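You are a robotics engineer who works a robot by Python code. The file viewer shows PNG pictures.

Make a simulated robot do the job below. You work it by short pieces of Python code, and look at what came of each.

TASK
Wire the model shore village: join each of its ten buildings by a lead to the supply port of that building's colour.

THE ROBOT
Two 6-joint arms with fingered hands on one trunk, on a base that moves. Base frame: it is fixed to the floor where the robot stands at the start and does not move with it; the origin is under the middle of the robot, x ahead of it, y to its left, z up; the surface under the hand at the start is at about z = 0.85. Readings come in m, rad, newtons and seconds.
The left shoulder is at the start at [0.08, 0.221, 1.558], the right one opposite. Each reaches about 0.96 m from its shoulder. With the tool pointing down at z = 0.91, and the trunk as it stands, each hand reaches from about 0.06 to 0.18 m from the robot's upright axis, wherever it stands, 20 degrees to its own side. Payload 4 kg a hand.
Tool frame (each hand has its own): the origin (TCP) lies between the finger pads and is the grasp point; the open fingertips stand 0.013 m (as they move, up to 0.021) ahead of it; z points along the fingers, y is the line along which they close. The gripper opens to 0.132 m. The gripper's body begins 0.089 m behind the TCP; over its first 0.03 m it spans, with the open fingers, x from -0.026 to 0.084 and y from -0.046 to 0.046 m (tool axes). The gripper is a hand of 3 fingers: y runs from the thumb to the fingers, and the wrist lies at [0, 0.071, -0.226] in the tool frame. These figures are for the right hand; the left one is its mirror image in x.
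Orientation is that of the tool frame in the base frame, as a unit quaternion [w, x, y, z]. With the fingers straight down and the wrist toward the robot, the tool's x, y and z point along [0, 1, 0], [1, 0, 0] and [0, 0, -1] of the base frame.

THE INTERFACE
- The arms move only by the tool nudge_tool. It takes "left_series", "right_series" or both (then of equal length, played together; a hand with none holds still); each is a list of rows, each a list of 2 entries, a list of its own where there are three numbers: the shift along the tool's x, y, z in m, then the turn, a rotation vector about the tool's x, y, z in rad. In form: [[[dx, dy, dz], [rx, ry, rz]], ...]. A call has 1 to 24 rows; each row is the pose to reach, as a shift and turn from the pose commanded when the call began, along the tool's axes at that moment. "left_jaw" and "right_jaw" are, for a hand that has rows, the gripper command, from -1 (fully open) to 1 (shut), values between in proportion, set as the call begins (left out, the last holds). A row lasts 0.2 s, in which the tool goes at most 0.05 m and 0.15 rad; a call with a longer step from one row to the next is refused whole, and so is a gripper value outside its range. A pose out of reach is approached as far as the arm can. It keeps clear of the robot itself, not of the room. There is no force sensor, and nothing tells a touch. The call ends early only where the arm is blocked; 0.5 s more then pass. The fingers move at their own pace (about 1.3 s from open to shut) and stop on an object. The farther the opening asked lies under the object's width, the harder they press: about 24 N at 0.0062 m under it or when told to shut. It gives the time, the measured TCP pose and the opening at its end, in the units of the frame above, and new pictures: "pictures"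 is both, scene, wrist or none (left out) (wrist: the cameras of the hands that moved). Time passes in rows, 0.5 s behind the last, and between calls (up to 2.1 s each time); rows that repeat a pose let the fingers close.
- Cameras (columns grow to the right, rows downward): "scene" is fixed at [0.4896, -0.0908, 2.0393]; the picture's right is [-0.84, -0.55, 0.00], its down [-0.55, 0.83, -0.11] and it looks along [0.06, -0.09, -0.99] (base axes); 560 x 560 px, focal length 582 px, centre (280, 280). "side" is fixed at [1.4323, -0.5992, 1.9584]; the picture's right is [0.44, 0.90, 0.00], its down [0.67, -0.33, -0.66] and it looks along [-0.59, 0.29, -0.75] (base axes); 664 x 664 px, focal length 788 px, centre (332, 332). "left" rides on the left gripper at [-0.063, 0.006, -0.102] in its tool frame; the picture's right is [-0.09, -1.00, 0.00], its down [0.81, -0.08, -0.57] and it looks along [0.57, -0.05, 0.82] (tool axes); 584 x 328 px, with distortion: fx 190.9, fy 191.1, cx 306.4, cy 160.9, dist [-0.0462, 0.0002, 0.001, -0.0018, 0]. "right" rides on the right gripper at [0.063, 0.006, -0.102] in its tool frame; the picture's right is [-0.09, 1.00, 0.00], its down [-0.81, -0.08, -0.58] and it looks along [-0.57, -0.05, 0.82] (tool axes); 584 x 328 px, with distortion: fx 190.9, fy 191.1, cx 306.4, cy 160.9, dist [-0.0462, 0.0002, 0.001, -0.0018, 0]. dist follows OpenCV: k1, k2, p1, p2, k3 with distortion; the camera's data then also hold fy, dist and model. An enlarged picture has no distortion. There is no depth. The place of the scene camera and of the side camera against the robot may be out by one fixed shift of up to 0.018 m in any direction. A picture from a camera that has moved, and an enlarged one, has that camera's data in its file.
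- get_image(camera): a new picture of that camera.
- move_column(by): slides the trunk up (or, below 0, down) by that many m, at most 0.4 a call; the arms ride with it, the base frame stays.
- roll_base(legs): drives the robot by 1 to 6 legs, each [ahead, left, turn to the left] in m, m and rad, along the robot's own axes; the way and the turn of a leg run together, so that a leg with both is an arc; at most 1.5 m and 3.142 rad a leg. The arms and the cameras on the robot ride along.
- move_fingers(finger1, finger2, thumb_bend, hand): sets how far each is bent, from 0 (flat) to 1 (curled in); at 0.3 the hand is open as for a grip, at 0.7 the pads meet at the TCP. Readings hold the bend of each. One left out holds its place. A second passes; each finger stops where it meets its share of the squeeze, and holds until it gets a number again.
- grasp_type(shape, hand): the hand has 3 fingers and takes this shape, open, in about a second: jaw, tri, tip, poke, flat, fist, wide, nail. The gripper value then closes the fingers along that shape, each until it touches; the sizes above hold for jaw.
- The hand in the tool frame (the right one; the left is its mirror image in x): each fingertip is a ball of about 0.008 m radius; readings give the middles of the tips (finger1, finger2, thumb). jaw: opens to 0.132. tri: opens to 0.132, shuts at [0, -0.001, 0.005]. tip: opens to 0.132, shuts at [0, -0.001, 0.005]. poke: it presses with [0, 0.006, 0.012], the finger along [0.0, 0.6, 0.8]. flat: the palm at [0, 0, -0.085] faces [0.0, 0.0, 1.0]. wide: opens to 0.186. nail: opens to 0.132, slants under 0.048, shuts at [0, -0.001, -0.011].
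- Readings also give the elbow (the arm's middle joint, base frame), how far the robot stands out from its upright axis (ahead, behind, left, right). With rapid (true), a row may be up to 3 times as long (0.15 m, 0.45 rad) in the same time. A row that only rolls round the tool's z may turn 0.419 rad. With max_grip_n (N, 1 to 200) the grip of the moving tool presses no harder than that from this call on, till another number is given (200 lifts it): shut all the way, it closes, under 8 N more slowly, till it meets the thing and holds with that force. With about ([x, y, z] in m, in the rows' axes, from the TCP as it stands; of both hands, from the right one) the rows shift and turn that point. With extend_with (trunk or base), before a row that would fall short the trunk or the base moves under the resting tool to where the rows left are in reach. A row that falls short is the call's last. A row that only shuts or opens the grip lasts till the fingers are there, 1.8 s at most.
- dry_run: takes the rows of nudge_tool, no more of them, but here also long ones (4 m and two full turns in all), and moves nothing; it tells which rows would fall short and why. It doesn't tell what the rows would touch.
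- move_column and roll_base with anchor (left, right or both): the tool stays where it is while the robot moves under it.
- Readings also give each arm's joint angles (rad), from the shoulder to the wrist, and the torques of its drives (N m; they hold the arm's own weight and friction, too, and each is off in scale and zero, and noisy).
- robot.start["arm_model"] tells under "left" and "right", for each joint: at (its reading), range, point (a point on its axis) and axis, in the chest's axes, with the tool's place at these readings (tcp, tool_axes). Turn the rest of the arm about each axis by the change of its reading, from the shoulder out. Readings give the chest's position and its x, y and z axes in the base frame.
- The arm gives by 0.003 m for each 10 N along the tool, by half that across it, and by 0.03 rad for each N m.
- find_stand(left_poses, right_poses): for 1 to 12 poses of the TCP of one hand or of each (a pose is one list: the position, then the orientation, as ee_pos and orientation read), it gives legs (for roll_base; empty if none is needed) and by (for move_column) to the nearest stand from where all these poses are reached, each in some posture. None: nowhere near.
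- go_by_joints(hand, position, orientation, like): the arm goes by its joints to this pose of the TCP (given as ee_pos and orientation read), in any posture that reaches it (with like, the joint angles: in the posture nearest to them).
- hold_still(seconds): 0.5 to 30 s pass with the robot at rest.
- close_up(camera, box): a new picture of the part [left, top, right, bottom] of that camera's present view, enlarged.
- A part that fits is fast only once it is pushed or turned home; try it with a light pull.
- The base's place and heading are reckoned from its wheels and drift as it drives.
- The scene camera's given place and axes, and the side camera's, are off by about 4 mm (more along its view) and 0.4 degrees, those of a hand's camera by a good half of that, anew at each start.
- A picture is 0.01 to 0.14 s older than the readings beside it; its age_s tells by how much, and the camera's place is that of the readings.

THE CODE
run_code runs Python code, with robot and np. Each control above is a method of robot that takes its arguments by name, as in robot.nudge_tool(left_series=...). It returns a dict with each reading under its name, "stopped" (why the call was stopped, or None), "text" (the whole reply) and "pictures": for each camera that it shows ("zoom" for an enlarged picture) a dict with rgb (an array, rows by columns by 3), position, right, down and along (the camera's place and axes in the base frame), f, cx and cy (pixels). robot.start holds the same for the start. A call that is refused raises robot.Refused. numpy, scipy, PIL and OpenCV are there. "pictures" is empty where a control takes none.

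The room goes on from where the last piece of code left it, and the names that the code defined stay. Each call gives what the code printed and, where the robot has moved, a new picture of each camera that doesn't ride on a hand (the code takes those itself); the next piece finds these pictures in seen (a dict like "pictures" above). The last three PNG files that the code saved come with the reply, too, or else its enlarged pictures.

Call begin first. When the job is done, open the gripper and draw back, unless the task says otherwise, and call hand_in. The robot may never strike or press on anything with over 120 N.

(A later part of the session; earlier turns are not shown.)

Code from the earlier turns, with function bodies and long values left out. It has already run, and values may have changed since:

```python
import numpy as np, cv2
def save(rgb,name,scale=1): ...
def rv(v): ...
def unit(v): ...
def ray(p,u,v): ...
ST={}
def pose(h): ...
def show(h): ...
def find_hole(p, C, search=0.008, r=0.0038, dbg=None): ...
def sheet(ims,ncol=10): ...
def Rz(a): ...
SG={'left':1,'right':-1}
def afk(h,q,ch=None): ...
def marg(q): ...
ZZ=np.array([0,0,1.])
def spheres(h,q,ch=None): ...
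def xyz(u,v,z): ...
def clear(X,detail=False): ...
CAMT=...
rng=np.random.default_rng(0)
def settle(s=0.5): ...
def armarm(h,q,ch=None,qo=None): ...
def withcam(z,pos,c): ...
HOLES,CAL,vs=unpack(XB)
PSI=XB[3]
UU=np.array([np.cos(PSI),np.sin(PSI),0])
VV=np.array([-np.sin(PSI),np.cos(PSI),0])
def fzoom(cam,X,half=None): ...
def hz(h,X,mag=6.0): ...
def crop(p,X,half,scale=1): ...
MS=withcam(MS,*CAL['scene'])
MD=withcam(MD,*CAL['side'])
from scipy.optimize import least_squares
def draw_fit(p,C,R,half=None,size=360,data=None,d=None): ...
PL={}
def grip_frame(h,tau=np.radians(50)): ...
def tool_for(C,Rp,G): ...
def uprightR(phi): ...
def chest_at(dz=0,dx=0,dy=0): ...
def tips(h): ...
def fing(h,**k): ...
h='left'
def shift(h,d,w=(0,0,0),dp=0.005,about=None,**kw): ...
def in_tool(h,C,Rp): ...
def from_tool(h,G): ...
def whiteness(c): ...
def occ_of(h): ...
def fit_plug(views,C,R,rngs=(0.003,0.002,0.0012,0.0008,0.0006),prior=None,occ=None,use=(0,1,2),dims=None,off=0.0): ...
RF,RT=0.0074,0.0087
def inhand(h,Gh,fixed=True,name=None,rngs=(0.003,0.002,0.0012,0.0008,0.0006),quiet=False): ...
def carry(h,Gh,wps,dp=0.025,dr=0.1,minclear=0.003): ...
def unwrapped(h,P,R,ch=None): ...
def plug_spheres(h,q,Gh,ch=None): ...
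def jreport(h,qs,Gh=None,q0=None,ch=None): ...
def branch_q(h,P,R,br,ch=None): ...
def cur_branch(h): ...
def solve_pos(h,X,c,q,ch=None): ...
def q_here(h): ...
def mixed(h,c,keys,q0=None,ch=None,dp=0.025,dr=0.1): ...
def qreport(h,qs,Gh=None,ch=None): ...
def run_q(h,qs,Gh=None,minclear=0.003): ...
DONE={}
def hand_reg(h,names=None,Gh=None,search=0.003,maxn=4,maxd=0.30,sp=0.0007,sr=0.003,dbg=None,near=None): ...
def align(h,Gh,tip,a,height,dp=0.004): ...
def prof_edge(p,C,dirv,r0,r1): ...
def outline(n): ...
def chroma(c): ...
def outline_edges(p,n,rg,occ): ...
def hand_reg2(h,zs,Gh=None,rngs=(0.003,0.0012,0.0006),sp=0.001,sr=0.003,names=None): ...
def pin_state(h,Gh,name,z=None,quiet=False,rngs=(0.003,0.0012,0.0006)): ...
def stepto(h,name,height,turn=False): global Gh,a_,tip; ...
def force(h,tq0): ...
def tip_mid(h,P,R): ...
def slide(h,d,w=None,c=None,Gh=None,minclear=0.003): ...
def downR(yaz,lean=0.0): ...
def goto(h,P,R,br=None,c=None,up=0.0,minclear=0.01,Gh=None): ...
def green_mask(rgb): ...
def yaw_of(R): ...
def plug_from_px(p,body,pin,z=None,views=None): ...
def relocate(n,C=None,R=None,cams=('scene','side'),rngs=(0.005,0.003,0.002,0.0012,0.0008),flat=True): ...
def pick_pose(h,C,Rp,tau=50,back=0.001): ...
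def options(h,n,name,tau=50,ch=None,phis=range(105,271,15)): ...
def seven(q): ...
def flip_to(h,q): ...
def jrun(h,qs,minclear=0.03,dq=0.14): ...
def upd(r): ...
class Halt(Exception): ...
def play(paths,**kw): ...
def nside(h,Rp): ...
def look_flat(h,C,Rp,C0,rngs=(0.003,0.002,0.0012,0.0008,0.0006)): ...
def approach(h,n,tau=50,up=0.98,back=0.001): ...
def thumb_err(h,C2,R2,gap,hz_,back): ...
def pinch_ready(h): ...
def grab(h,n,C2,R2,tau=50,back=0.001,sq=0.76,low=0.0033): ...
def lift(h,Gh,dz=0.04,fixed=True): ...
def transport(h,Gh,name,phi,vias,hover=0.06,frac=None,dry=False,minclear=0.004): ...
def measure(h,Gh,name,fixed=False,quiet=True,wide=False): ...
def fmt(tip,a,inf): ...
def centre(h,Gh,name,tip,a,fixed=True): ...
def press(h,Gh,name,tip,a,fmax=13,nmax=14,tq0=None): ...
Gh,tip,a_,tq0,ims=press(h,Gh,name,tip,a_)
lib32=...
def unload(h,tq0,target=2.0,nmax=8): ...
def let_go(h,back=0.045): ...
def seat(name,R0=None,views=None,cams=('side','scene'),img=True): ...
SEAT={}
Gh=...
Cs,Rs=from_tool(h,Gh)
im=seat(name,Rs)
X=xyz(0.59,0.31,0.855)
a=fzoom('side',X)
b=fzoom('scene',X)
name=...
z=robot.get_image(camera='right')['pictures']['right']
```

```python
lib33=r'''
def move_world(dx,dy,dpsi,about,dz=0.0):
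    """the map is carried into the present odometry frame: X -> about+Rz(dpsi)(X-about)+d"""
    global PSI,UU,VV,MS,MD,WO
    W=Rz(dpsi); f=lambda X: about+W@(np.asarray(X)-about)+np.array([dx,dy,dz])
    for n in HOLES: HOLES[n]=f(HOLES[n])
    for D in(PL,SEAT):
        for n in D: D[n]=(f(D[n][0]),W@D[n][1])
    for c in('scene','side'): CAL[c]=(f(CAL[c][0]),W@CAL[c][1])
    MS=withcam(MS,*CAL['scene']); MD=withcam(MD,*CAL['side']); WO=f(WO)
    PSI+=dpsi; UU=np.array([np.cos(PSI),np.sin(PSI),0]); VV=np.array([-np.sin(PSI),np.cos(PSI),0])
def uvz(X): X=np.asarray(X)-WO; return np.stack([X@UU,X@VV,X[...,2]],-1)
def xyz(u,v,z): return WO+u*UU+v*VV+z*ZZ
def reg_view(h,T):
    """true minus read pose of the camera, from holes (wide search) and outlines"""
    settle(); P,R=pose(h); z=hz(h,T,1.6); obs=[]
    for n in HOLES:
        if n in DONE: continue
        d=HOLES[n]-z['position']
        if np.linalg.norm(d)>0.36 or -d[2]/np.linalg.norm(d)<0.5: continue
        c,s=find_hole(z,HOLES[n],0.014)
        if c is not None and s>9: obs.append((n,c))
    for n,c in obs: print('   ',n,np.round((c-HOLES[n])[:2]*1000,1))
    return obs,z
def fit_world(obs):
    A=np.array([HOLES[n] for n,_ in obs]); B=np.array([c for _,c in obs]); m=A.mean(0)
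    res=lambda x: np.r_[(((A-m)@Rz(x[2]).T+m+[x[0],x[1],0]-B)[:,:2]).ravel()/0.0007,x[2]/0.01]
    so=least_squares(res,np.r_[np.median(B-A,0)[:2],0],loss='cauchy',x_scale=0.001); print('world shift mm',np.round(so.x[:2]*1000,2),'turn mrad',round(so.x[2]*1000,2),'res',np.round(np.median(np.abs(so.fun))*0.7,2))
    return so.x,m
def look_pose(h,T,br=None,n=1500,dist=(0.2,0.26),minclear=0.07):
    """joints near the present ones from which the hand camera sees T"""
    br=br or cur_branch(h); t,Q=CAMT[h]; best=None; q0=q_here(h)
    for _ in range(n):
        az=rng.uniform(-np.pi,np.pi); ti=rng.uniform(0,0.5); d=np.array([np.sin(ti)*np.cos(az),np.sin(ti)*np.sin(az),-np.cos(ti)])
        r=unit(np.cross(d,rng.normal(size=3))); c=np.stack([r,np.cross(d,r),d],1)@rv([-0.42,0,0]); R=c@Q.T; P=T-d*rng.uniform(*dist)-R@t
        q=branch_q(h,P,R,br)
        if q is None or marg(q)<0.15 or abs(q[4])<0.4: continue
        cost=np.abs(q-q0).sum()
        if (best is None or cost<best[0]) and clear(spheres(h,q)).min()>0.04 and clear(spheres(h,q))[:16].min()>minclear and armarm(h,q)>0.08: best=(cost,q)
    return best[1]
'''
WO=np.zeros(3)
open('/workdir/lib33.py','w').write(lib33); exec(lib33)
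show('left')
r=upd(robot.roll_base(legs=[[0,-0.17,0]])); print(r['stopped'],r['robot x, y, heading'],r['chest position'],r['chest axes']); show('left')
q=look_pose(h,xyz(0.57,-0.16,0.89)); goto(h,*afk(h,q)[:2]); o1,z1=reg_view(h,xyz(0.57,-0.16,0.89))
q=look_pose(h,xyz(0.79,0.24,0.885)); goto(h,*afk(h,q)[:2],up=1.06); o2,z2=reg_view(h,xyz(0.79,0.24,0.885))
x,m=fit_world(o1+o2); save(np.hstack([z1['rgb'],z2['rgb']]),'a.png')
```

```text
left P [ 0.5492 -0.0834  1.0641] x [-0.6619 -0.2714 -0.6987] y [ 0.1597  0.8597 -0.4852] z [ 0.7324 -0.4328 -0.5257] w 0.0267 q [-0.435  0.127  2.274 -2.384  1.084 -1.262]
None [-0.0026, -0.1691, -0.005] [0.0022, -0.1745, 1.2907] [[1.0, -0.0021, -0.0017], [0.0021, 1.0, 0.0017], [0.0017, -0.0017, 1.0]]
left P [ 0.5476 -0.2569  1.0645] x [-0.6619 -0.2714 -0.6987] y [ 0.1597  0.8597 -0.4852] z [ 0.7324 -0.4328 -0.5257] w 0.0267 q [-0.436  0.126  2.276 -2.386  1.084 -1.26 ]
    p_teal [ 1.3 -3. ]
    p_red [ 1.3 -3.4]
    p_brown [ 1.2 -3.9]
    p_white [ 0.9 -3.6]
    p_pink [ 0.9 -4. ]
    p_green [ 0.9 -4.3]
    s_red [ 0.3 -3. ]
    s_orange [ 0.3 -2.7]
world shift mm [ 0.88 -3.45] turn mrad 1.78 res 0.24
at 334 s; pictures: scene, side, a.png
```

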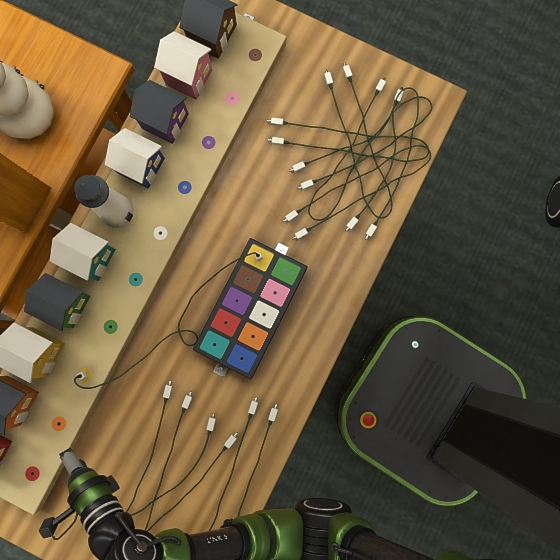

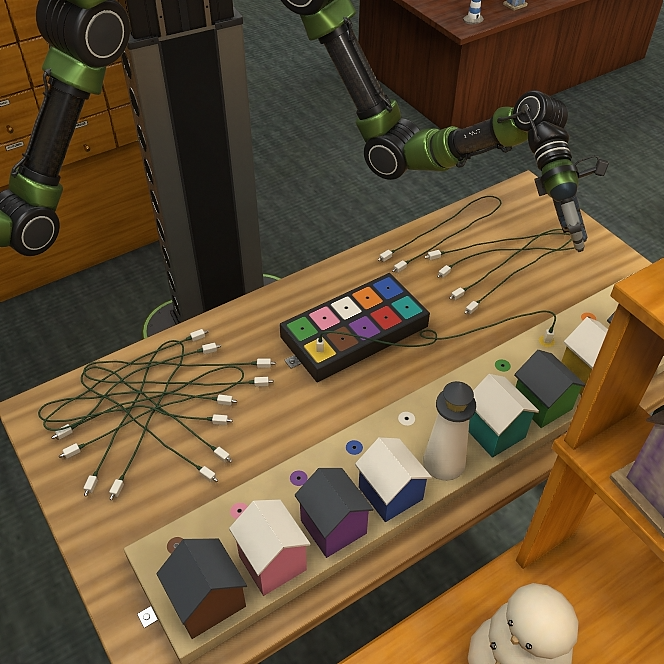

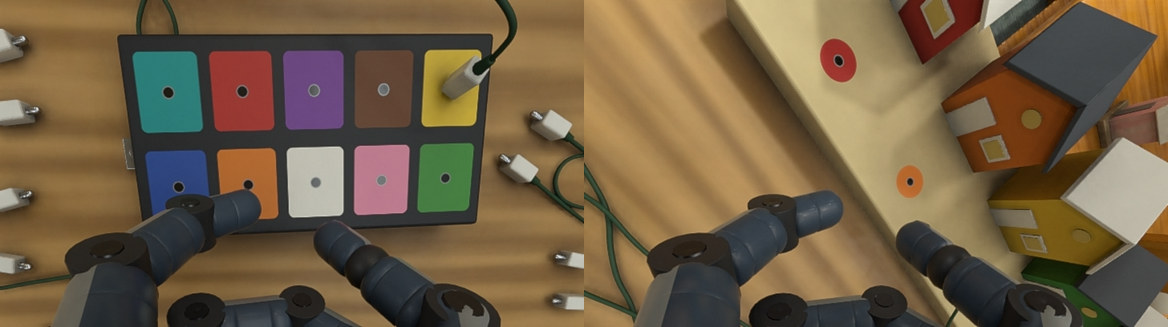

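```python
move_world(*x,m)
im0=relocate('H1'); options(h,'H1','s_red',phis=(180,195,210,225)); print(pinch_ready(h))
C2,R2,im=approach(h,'H1',back=0.003); Gh,ims=grab(h,'H1',C2,R2,back=0.003); Gh,inf=lift(h,Gh)
save(sheet([im]+ims,2),'a.png'); save(inf['im'],'b.png')
```

```text
H1 uvz [0.6417 0.0479 0.857 ] yaw(uv) -76.5 pitch,roll [ 0.1 -1.2] {0: (168, 200), 1: (152, 183)}
A pick [ 0.41  0.31  1.64  0.47 -1.31 -2.43] marg 0.57 clear 0.0038 ('table', np.int64(0))
B pick [ 0.41  0.31  1.64 -2.67  1.31  0.71] marg 0.19 clear 0.0038 ('table', np.int64(0))
    phi 180 [ 0.64  0.73  0.99 -2.05  1.31 -1.96] marg 0.54 clear 0.005 armarm 0.45
    phi 195 [ 0.58  0.62  1.18 -2.2   1.09 -1.71] marg 0.61 clear 0.005 armarm 0.44
    phi 210 [ 0.51  0.57  1.28 -2.46  0.88 -1.4 ] marg 0.34 clear 0.005 armarm 0.43
[[-0.012   0.0242  0.0051]
 [ 0.0123 -0.0222 -0.0433]
 [-0.0002 -0.0114  0.004 ]]
approach: fit-map [0.8 0.8 0.9] [-0.7 -0.6 -0.8] {0: (123, 145)} thumb [-2.8 14.3 17.1]
  last step [-1.7 -1.  -2.1] {0: (112, 131)}
  left over [-1.2  0.1 -0.3] {0: (107, 129)}
  closed [-0.0122  0.003   0.0001 -0.0003 -0.0189  0.0021] [0.73, 1.0, 0.62] 0.025
inhand [-6.  -6.8  8.2] turn vs last [-1.8 -0.1 -4. ] tips [ -6.1 -12.1   4. ] [-5.7 12.9  4.3] {0: (73, 100)} O [0. 0. 0.] axis [ 0.274 -0.962  0.017]
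  lifted [-0.0123  0.0023 -0.0002 -0.0005 -0.0203  0.0058] 0.0262
inhand [-6.1 -7.2 11.6] turn vs last [-4.9  2.2 -0.7] tips [ -9.1 -12.7   4.8] [-6.2 13.3  4.6] {0: (74, 96), 1: (111, 130), 2: (113, 147)} O [-1.8  1.   0.1] axis [ 0.262 -0.965 -0.018]
at 351 s; pictures: scene, side, a.png, b.png
```

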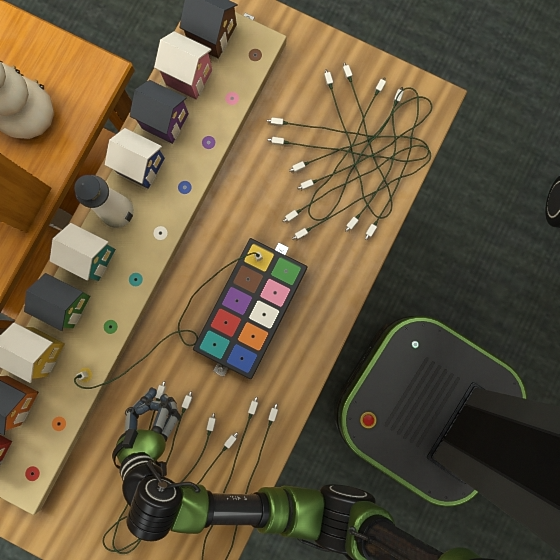

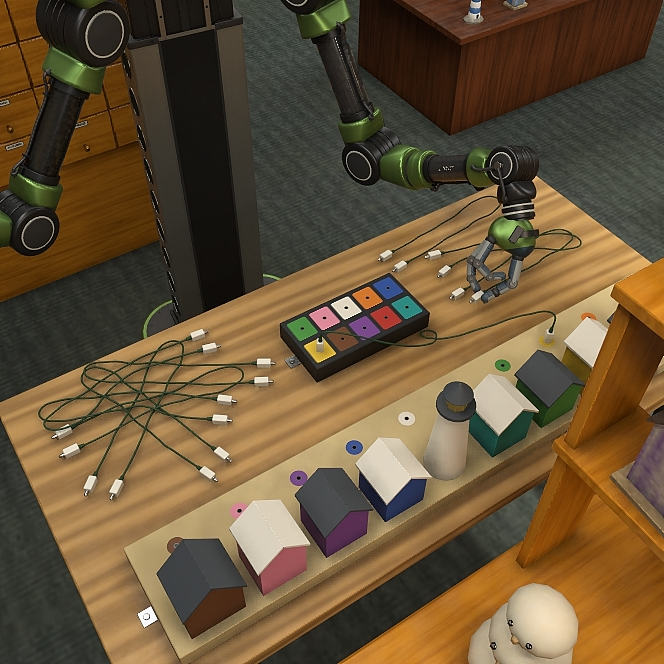

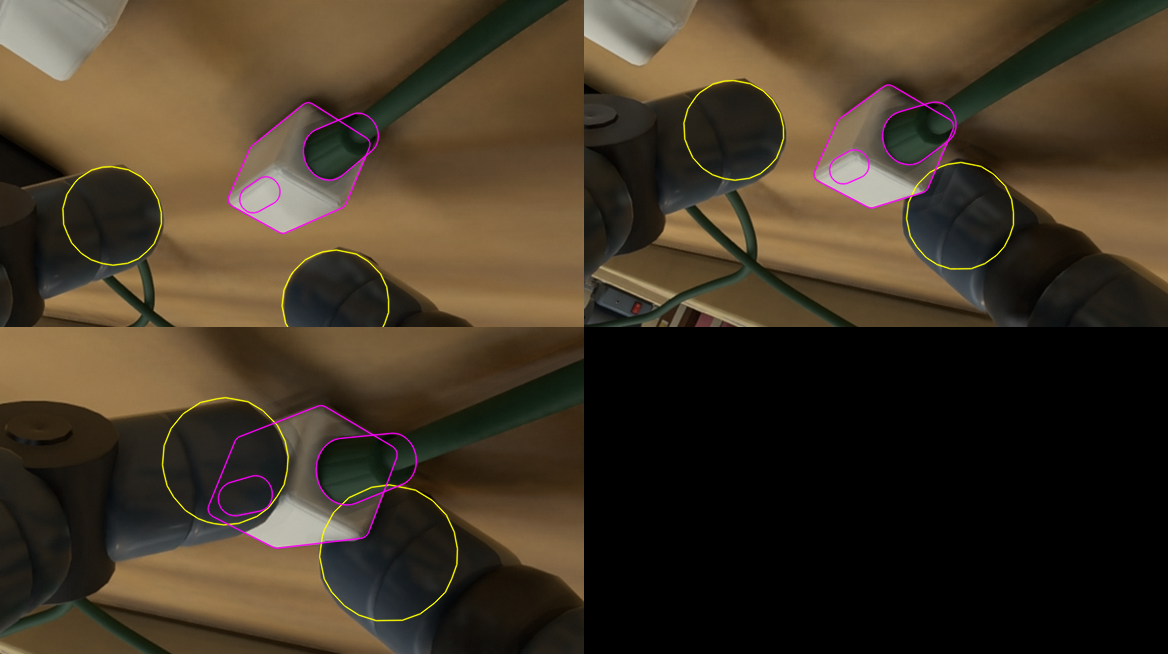

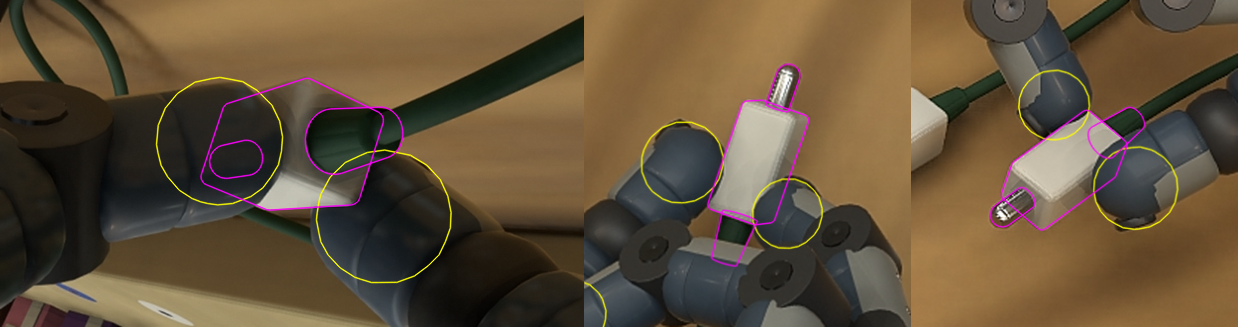

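```python
lib34=r'''
def hover_check(h,Gh,name,fixed=True):
    Gh,inf=inhand(h,Gh,fixed=fixed); im=inf['im']; tip,a,i2=pin_state(h,Gh,name,rngs=(0.004,0.002,0.0012,0.0006))
    w=robot.get_image(camera=h)['pictures'][h]['rgb'][:327]
    save(sheet([im,np.hstack([i2['im'],w])],1),'a.png'); return Gh,tip,a
'''
open('/workdir/lib34.py','w').write(lib34); exec(lib34)
name='s_red'
transport(h,Gh,name,205,[(0.67,0.08,0.94),(0.74,0.2,0.96)],frac=[0.3,0.9])
Gh,tip,a_=hover_check(h,Gh,name)
```

```text
transport True {'n': 28, 'margin': 0.195, 'clear': (0.0454, 'table', 5), 'plug': 0.0375, 'armarm': 0.414, 'minq5': 1.13} [ 0.6   0.63  1.3  -2.22  1.13 -1.52]
inhand [-6.9 -7.1 11.5] turn vs last [0.3 2.  0.5] tips [ -8.8 -12.3   5.1] [-5.8 13.7  4.9] {0: (80, 93), 1: (76, 81), 2: (57, 71)} O [-1.6  0.4 -0. ] axis [ 0.038  0.01  -0.999]
pin tip mm [ 1.51  1.28 39.9 ] tilt deg [ 0.5 -2.1] reg [-1.1  0.2 -0.2 -0.1  0.6  0.8] {'s_red': 27, 's_orange': 31} sd [0.29 0.19 0.48]
at 359 s; pictures: scene, side, a.png
```

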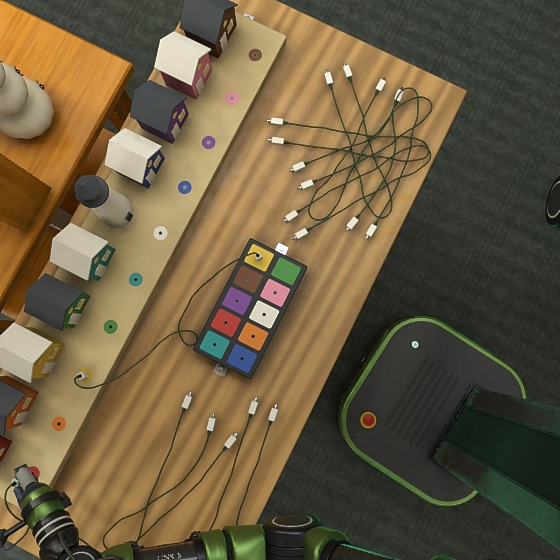

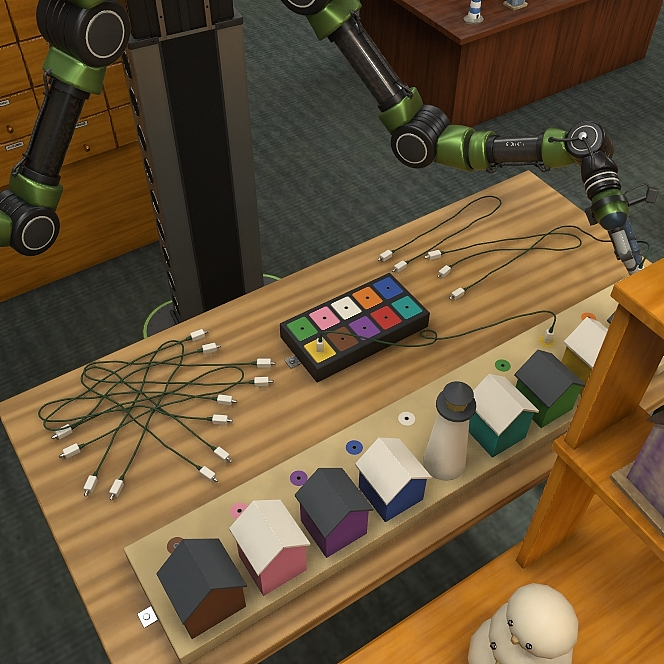

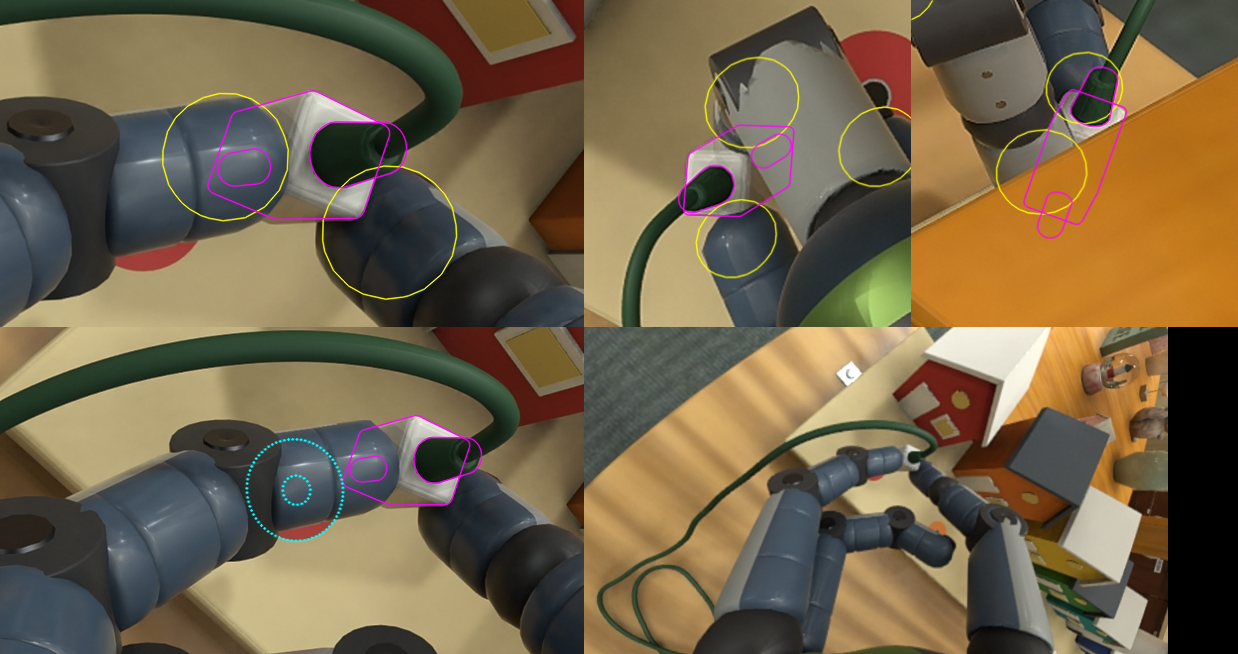

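```python
Gh,tip,a_,inf=centre(h,Gh,name,tip,a_); print(inf['sd']*1000); save(inf['im'],'a.png',2)
```

```text
8mm tip [-2.86  0.69  6.9 ] tilt [-0.7 -1.3] reg 59 fit 146 f [ -8.7 -12.    5.5] th [-5.3 13.9  4.1]
  2mm tip [ 0.2  -0.02  1.98] tilt [ 0.1 -0.5] reg 59 fit 77 f [ -9.  -12.1   5.6] th [-5.4 13.8  4. ]
[0.1412 0.0771 0.3161 2.2005 2.9734 1.32  ]
at 362 s; pictures: scene, side, a.png
```

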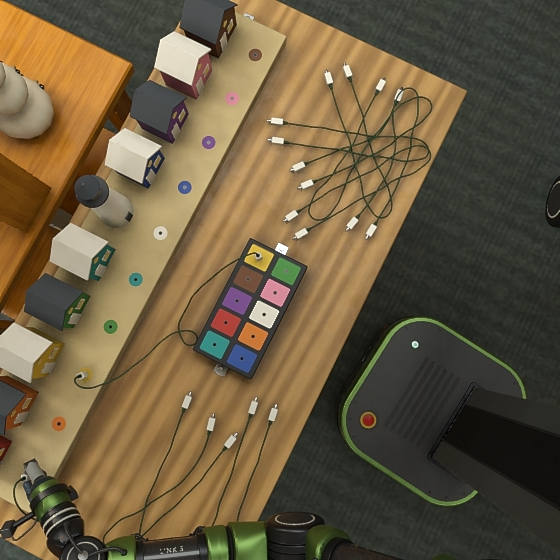

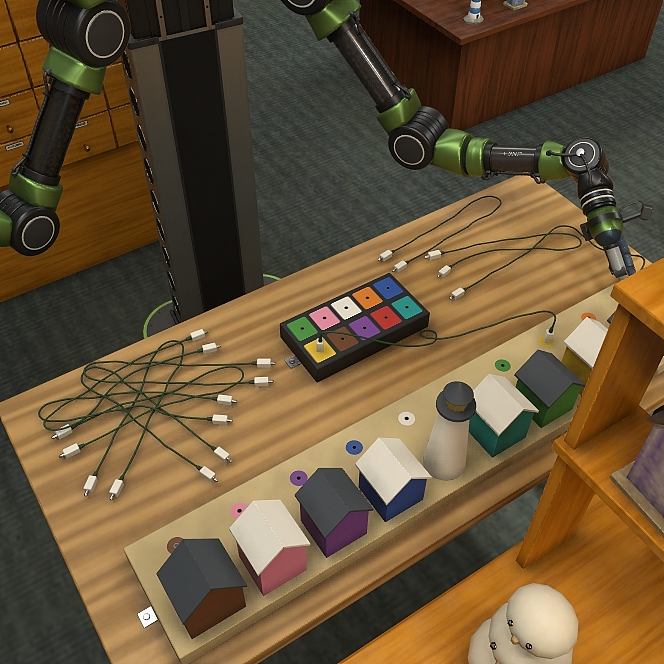

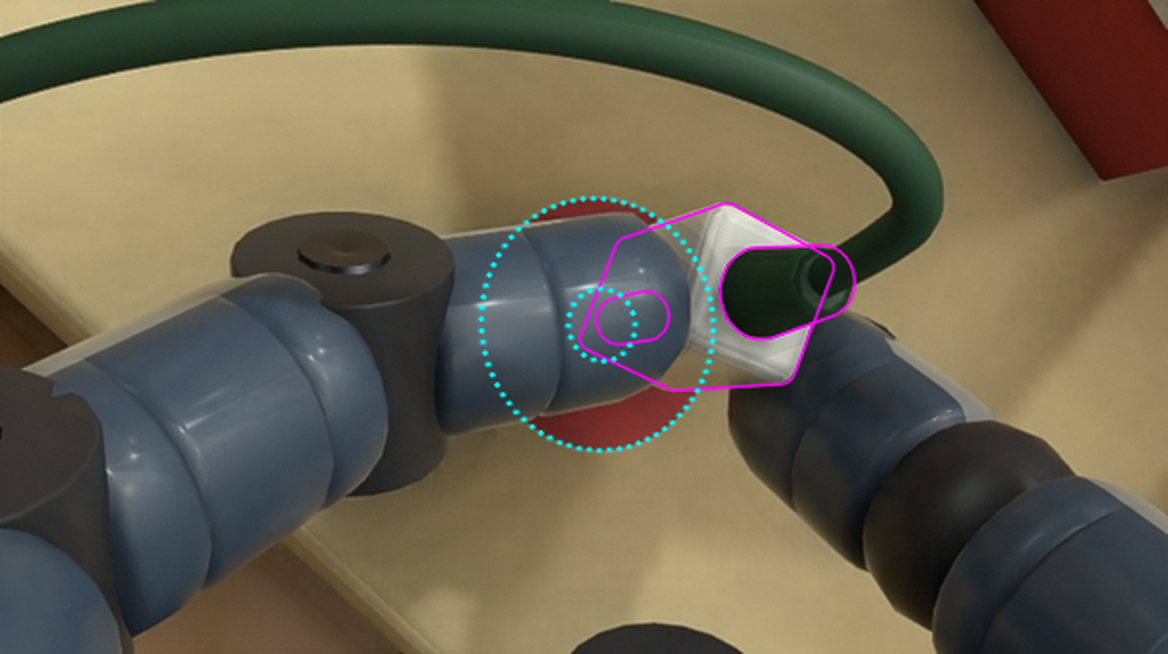

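```python
Gh,tip,a_,tq0,ims=press(h,Gh,name,tip,a_)
save(sheet(ims[-4:],2),'a.png')
```

```text
0 F [-0.8 -0.4  0.7] tip [-0.31  0.03  0.36] tilt [0.4 0.4] reg 67 fit 82 f [ -8.2 -11.8   5.1] th [-4.9 14.1  4.1]
   1 F [ 0.2 -0.5  2.4] tip [-0.54  0.25 -1.01] tilt [-0.5  0.4] reg 67 fit 82 f [ -7.5 -11.3   5.8] th [-4.5 14.1  4.1]
   2 F [ 0.7 -0.3  3.2] tip [-0.79  0.49 -1.82] tilt [-0.1  2.4] reg 72 fit 77 f [ -6.5 -11.4   5.6] th [-4.2 14.2  4. ]
   3 F [-0.1 -0.4  5. ] tip [-0.71  0.43 -2.63] tilt [-0.1  2.5] reg 73 fit 78 f [ -6.3 -11.6   5.6] th [-4.1 14.   4. ]
   4 F [ 0.8 -0.4  2.8] tip [-0.92  0.72 -3.33] tilt [0.4 3.7] reg 68 fit 81 f [ -3.4 -11.8   4.4] th [-0.4 13.3  3.3]
   5 F [-2.  -0.8  5.1] tip [-1.17  0.85 -3.17] tilt [-1.1  2.9] reg 63 fit 80 f [ -4.7 -12.2   5.6] th [-0.1 13.3  3.1]
   6 F [ 1.1 -0.8  3.6] tip [-1.27  0.89 -3.35] tilt [0.3 3. ] reg 48 fit 85 f [ -1.1 -12.4   4.9] th [ 4.  13.1  2.7]
   7 F [-0.2 -1.5  6.3] tip [-1.25  0.95 -3.66] tilt [2.6 2.8] reg 43 fit 87 f [  0.7 -11.7   4.4] th [ 5.7 12.9  2.4]
   8 F [-0.6 -2.1  6.1] tip [-1.21  0.89 -3.7 ] tilt [2.3 1.7] reg 35 fit 89 f [  2.2 -11.9   4. ] th [ 7.6 12.7  1.9]
   9 F [ 0.1 -3.3  7.9] tip [-1.22  0.83 -3.89] tilt [0.9 1. ] reg 34 fit 93 f [  2.5 -11.6   4.1] th [ 9.  12.8  2.2]
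   10 F [-4.  -4.5 14.4] tip [-1.01  0.78 -4.23] tilt [-0.1  0.5] reg 30 fit 96 f [  2.6 -11.8   4.2] th [ 8.9 12.6  2.4]
   11 F [-2.  -3.6 17.1] tip [-1.03  0.76 -4.04] tilt [0.1 0.2] reg 31 fit 99 f [  2.7 -12.    4.3] th [ 9.1 12.4  2.5]
   12 F [-4.6 -3.9 20.6] tip [-1.09  0.79 -4.25] tilt [0.  0.3] reg 29 fit 98 f [  2.8 -11.9   4.2] th [ 9.1 12.5  2.3]
   stuck
at 376 s; pictures: scene, side, a.png
```

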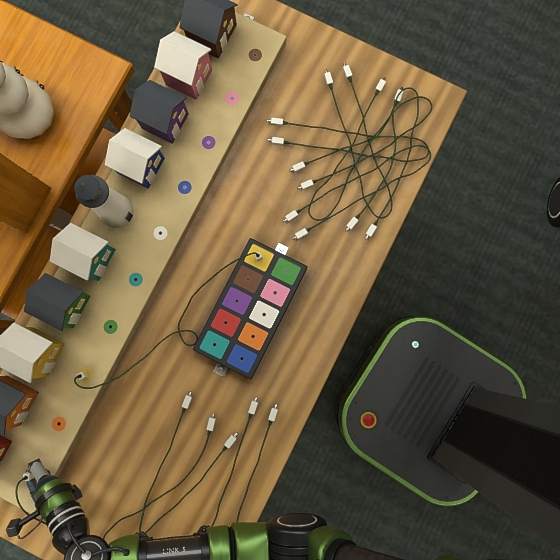

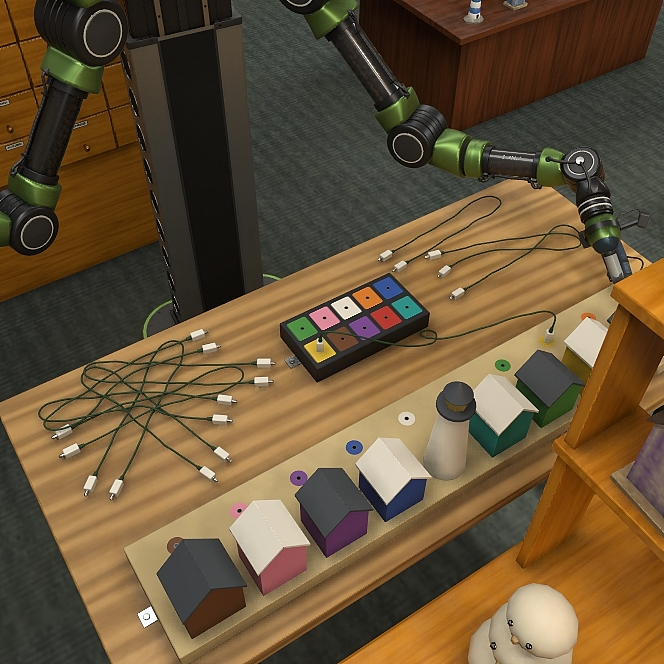

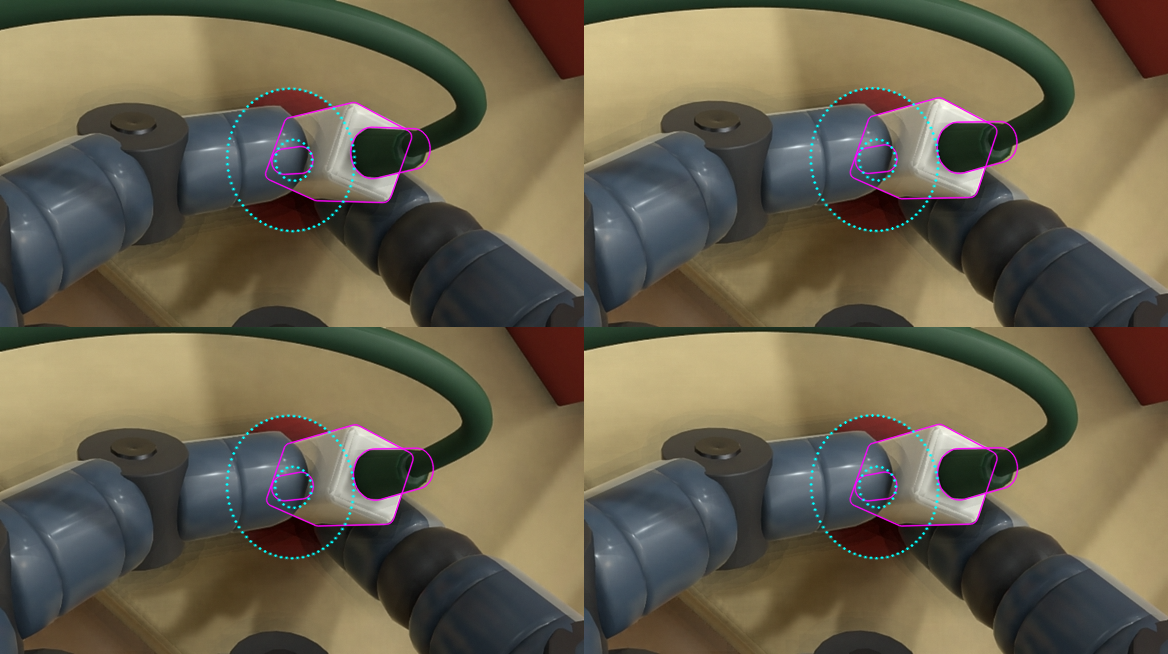

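```python
lib35=r'''
def sep(h): t=tips(h); return round(float(np.linalg.norm(t[0]-t[2])),4)
def regrip(h,Gh,name,x=-0.004,zoff=0.001,f1=0.75,tb=0.70):
    C,Rp=from_tool(h,Gh); fing(h,finger1=0.63,thumb_bend=0.64); settle(); P,R=pose(h)
    c=np.array([-SG[h]*0.0064,0.0003,0.0040]); d=C+Rp[:,0]*x+Rp[:,2]*zoff-(P+R@c); print('  regrip shift',np.round(d*1000,1))
    shift(h,d,dp=0.004); settle(); G=in_tool(h,C,Rp)
    z=hz(h,C,5); C2,R2,inf=fit_plug([z],C,Rp,occ=occ_of(h),prior=lambda c_,r_:[(c_[2]-C[2])/0.001]); P,R=pose(h); d=C2+R2[:,0]*x+R2[:,2]*zoff-(P+R@c); d[2]=0; print('  again',np.round(d*1000,1),inf['per'],'tilt',np.round(np.degrees(R2[:2,0]),1))
    if inf['inl']>50 and 0.0007<np.linalg.norm(d)<0.005: shift(h,d,dp=0.003); settle()
    G=in_tool(h,C2,R2); fing(h,finger1=f1,thumb_bend=tb); settle(); print('  closed',tips(h)[[0,2]].ravel(),ST[h+'_bend'],sep(h))
    Gh,tip,a,inf=measure(h,G,name,wide=True); print('  ',fmt(tip,a,inf)); return Gh,tip,a,inf
'''
open('/workdir/lib35.py','w').write(lib35); exec(lib35)
unload(h,tq0); Gh,tip,a_,inf=measure(h,Gh,name,wide=True); print(fmt(tip,a_,inf))
Gh,tip,a_,inf=regrip(h,Gh,name); print(force(h,tq0)); save(inf['im'],'a.png',2)
```

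```text
unloaded [-1.  -0.3  3.4]
tip [-1.05  0.8  -4.27] tilt [-0.6  0.7] reg 30 fit 99 f [  2.9 -11.6   3.7] th [ 9.  13.8  1.8]
  regrip shift [ 7.3 -6.8 10.3]
  again [-0.7  1.   0. ] {0: (114, 141)} tilt [ 0.3 -1.1]
  closed [-0.012   0.0124  0.0037  0.0002 -0.0092  0.0036] [0.68, 1.0, 0.7] 0.0248
   tip [-0.56 -0.18 -4.34] tilt [ 3.3 -3.1] reg 37 fit 88 f [ -1.6 -11.1   0.7] th [-0.6 13.6  1.9]
[ 1.9169 -2.3131  1.7166]
at 390 s; pictures: scene, side, a.png
```

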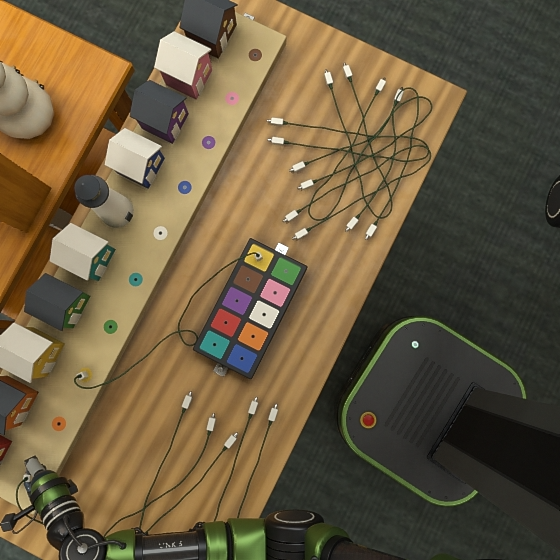

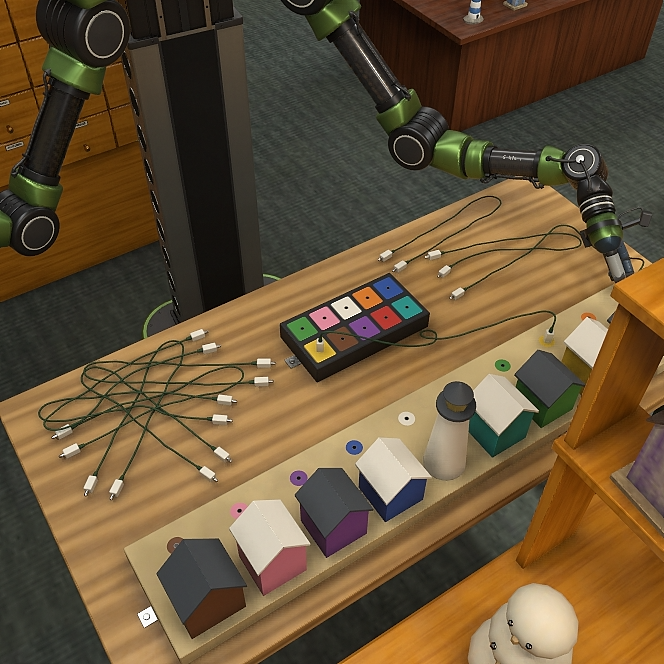

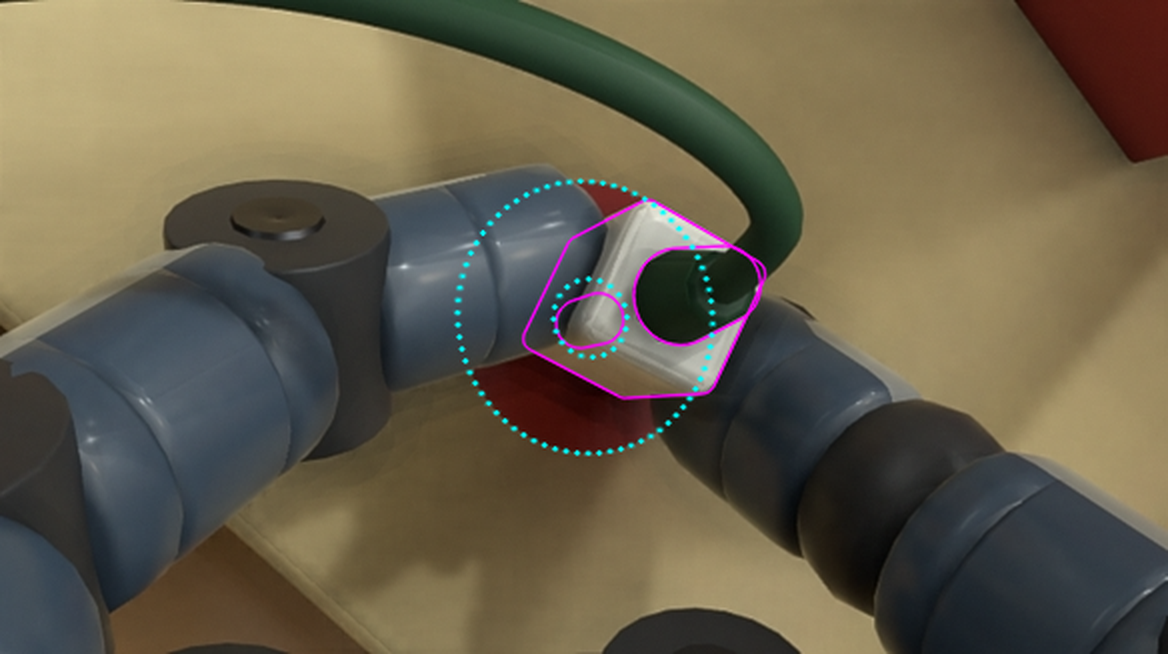

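```python
lib36=r'''
def press(h,Gh,name,tip,a,fmax=13,nmax=14,tq0=None):
    tq0=tq0 or ST[h+'_joint torques']; ims=[]; res='steps'
    for k in range(nmax):
        lat=-tip[:2]*0.8 if tip[2]>-0.001 else np.clip(a[:2]*0.016,-0.001,0.001)
        shift(h,np.r_[lat,-0.0025 if tip[2]>-0.0075 else -0.0018]); settle()
        F=force(h,tq0); Gh,tip,a,inf=measure(h,Gh,name,wide=True); ims.append(inf['im']); print('  ',k,'F',np.round(F,1),fmt(tip,a,inf),sep(h))
        room=0.022+tip[2]-inf['t'][2,0]/1000-RT
        if np.hypot(*a[:2])>0.2 or np.hypot(*tip[:2])>0.003: res='OFF'; break
        if F[2]>fmax and tip[2]<-0.0078 and room>0.0005: res='home'; break
        if room<0.001 or (tip[2]>-0.007 and inf['t'][2,0]>3.5): res='slid'; break
        if F[2]>fmax+7: res='stuck'; break
    print('   ->',res)
    return Gh,tip,a,tq0,ims,res
'''
open('/workdir/lib36.py','w').write(lib36); exec(lib36)
Gh,tip,a_,tq0,ims,res=press(h,Gh,name,tip,a_,tq0=tq0)
save(sheet(ims[-4:],2),'a.png')
```

```text
0 F [ 0.6 -1.1  5.5] tip [-0.42 -0.32 -4.39] tilt [ 3.2 -3.7] reg 41 fit 85 f [ -1.4 -10.9   0.6] th [ 1.  12.3  1.8] 0.0233
   1 F [0.9 0.  7.9] tip [-0.42 -0.25 -4.49] tilt [ 3.4 -2.6] reg 42 fit 83 f [ -1.  -10.8   0.7] th [ 1.1 12.4  1.5] 0.0233
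   2 F [-1.8  4.3  5.5] tip [-0.82  0.33 -5.1 ] tilt [-3.6  3.5] reg 39 fit 101 f [  1. -11.   1.] th [ 1.3 14.6 -1. ] 0.0256
   3 F [0.6 0.5 8.6] tip [-0.57  0.13 -6.32] tilt [2.4 0.4] reg 33 fit 87 f [  1.6 -11.   -0.2] th [ 1.9 12.  -0.1] 0.023
   4 F [2.5 0.6 8. ] tip [-0.46 -0.05 -8.58] tilt [ 1.8 -0.5] reg 34 fit 90 f [  1.5 -10.9  -0.2] th [ 2.  12.1 -0.2] 0.023
   5 F [ 2.   1.2 10.4] tip [-0.66  0.11 -8.77] tilt [ 0.5 -0.2] reg 38 fit 96 f [  1.8 -10.9  -0.2] th [ 2.  12.1 -0.2] 0.023
   6 F [ 3.   0.7 11.6] tip [-0.74  0.15 -8.78] tilt [-0.1 -0.2] reg 38 fit 93 f [  1.9 -11.   -0.2] th [ 2.  12.  -0.2] 0.023
   7 F [-1.2  2.3 15. ] tip [-0.67  0.1  -8.96] tilt [-1.2  0.2] reg 25 fit 100 f [  1.5 -11.2   0.3] th [ 3.4 13.8 -1.3] 0.0251
   -> home
at 399 s; pictures: scene, side, a.png
```

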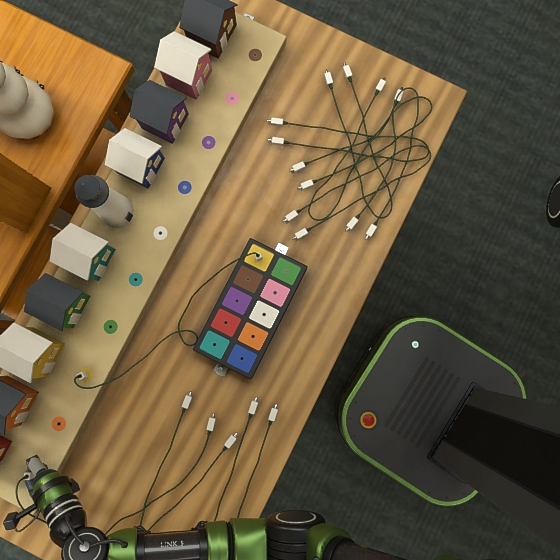

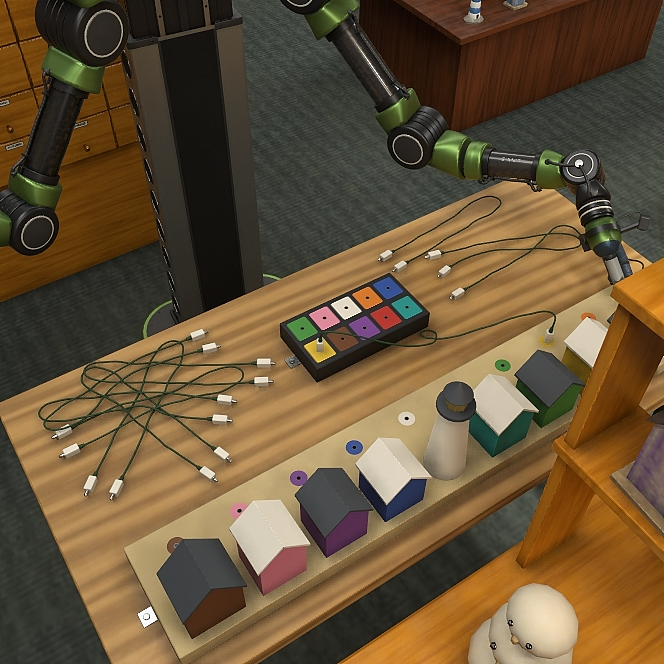

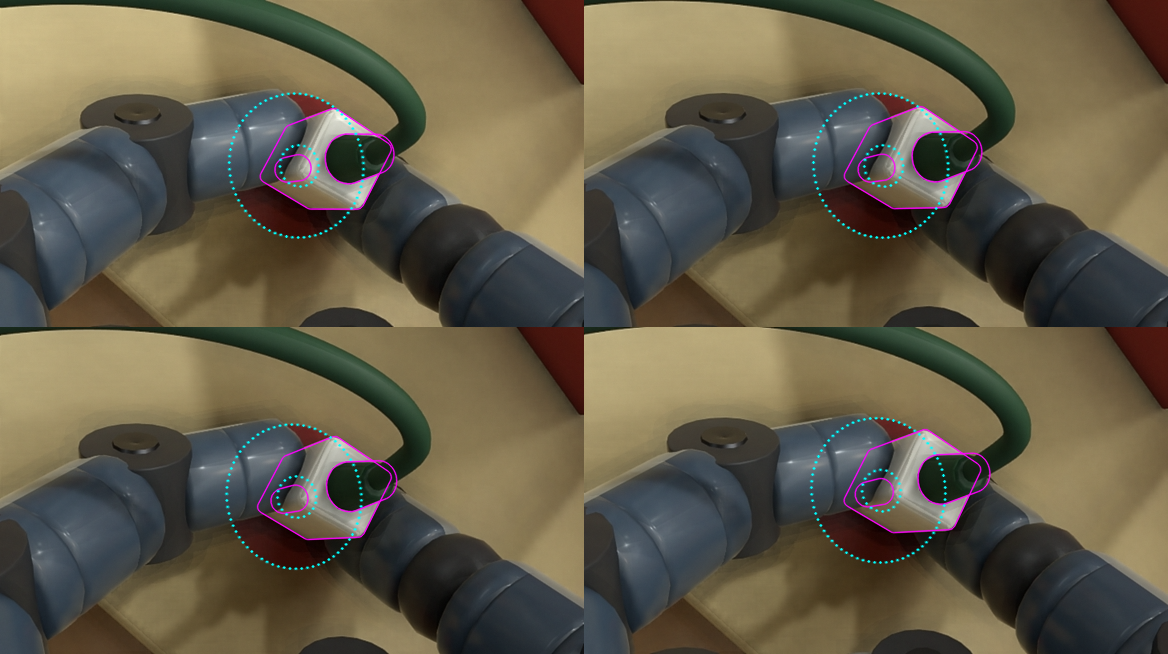

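```python
lib37=r'''
def finish(h,Gh,name,tq0,label,away=None):
    unload(h,tq0,1.0); shift(h,[0,0,0.0012]); settle(); F=force(h,tq0); Gh,tip,a,inf=measure(h,Gh,name,wide=True); print('  pull',np.round(F,1),fmt(tip,a,inf))
    shift(h,np.r_[np.clip(a[:2]*0.016,-0.001,0.001),-0.0015]); settle()
    Cs,Rs=from_tool(h,Gh); let_go(h); DONE[name]=label; settle()
    return seat_hand(h,name,Rs)
def seat_hand(h,name,Rs=None,extra=()):
    X=HOLES[name]; zs=[hz(h,X+[0,0,0.012],4),hz(h,X,1.4)]; P0,R0=pose(h)
    Gp=in_tool(h,X+[0,0,0.0124],uprightR(0) if Rs is None else Rs); P,R,inf=hand_reg2(h,zs,Gp,(0.003,0.0012,0.0006)); t,Q=CAMT[h]
    print('  reg',np.round(inf['x'][:3]*1000,1),inf['cnt'])
    return seat(name,Rs,[withcam(zs[0],P+R@t,R@Q)]+[crop(fzoom(c,X+[0,0,0.012]),X+[0,0,0.012],110) for c in extra])
'''
open('/workdir/lib37.py','w').write(lib37); exec(lib37)
im=finish(h,Gh,name,tq0,'H1'); save(im,'a.png',2); save(robot.get_image(camera=h)['pictures'][h]['rgb'],'b.png',1.5)
```

```text
unloaded [-0.3  1.9  3. ]
  pull [1.5 1.5 0.4] tip [-0.83  0.23 -8.66] tilt [-1.   0.2] reg 30 fit 96 f [  0.8 -11.3   0.1] th [ 3.3 13.5 -1.3]
  reg [-1.6  0.7 -0.7] {'s_red': 102, 's_orange': 16}
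s_red centre height 13.49 lowest edge 1.38 tilt 0.8 xy [-0.7  0. ] {0: (117, 145)}
at 411 s; pictures: scene, side, a.png, b.png
```

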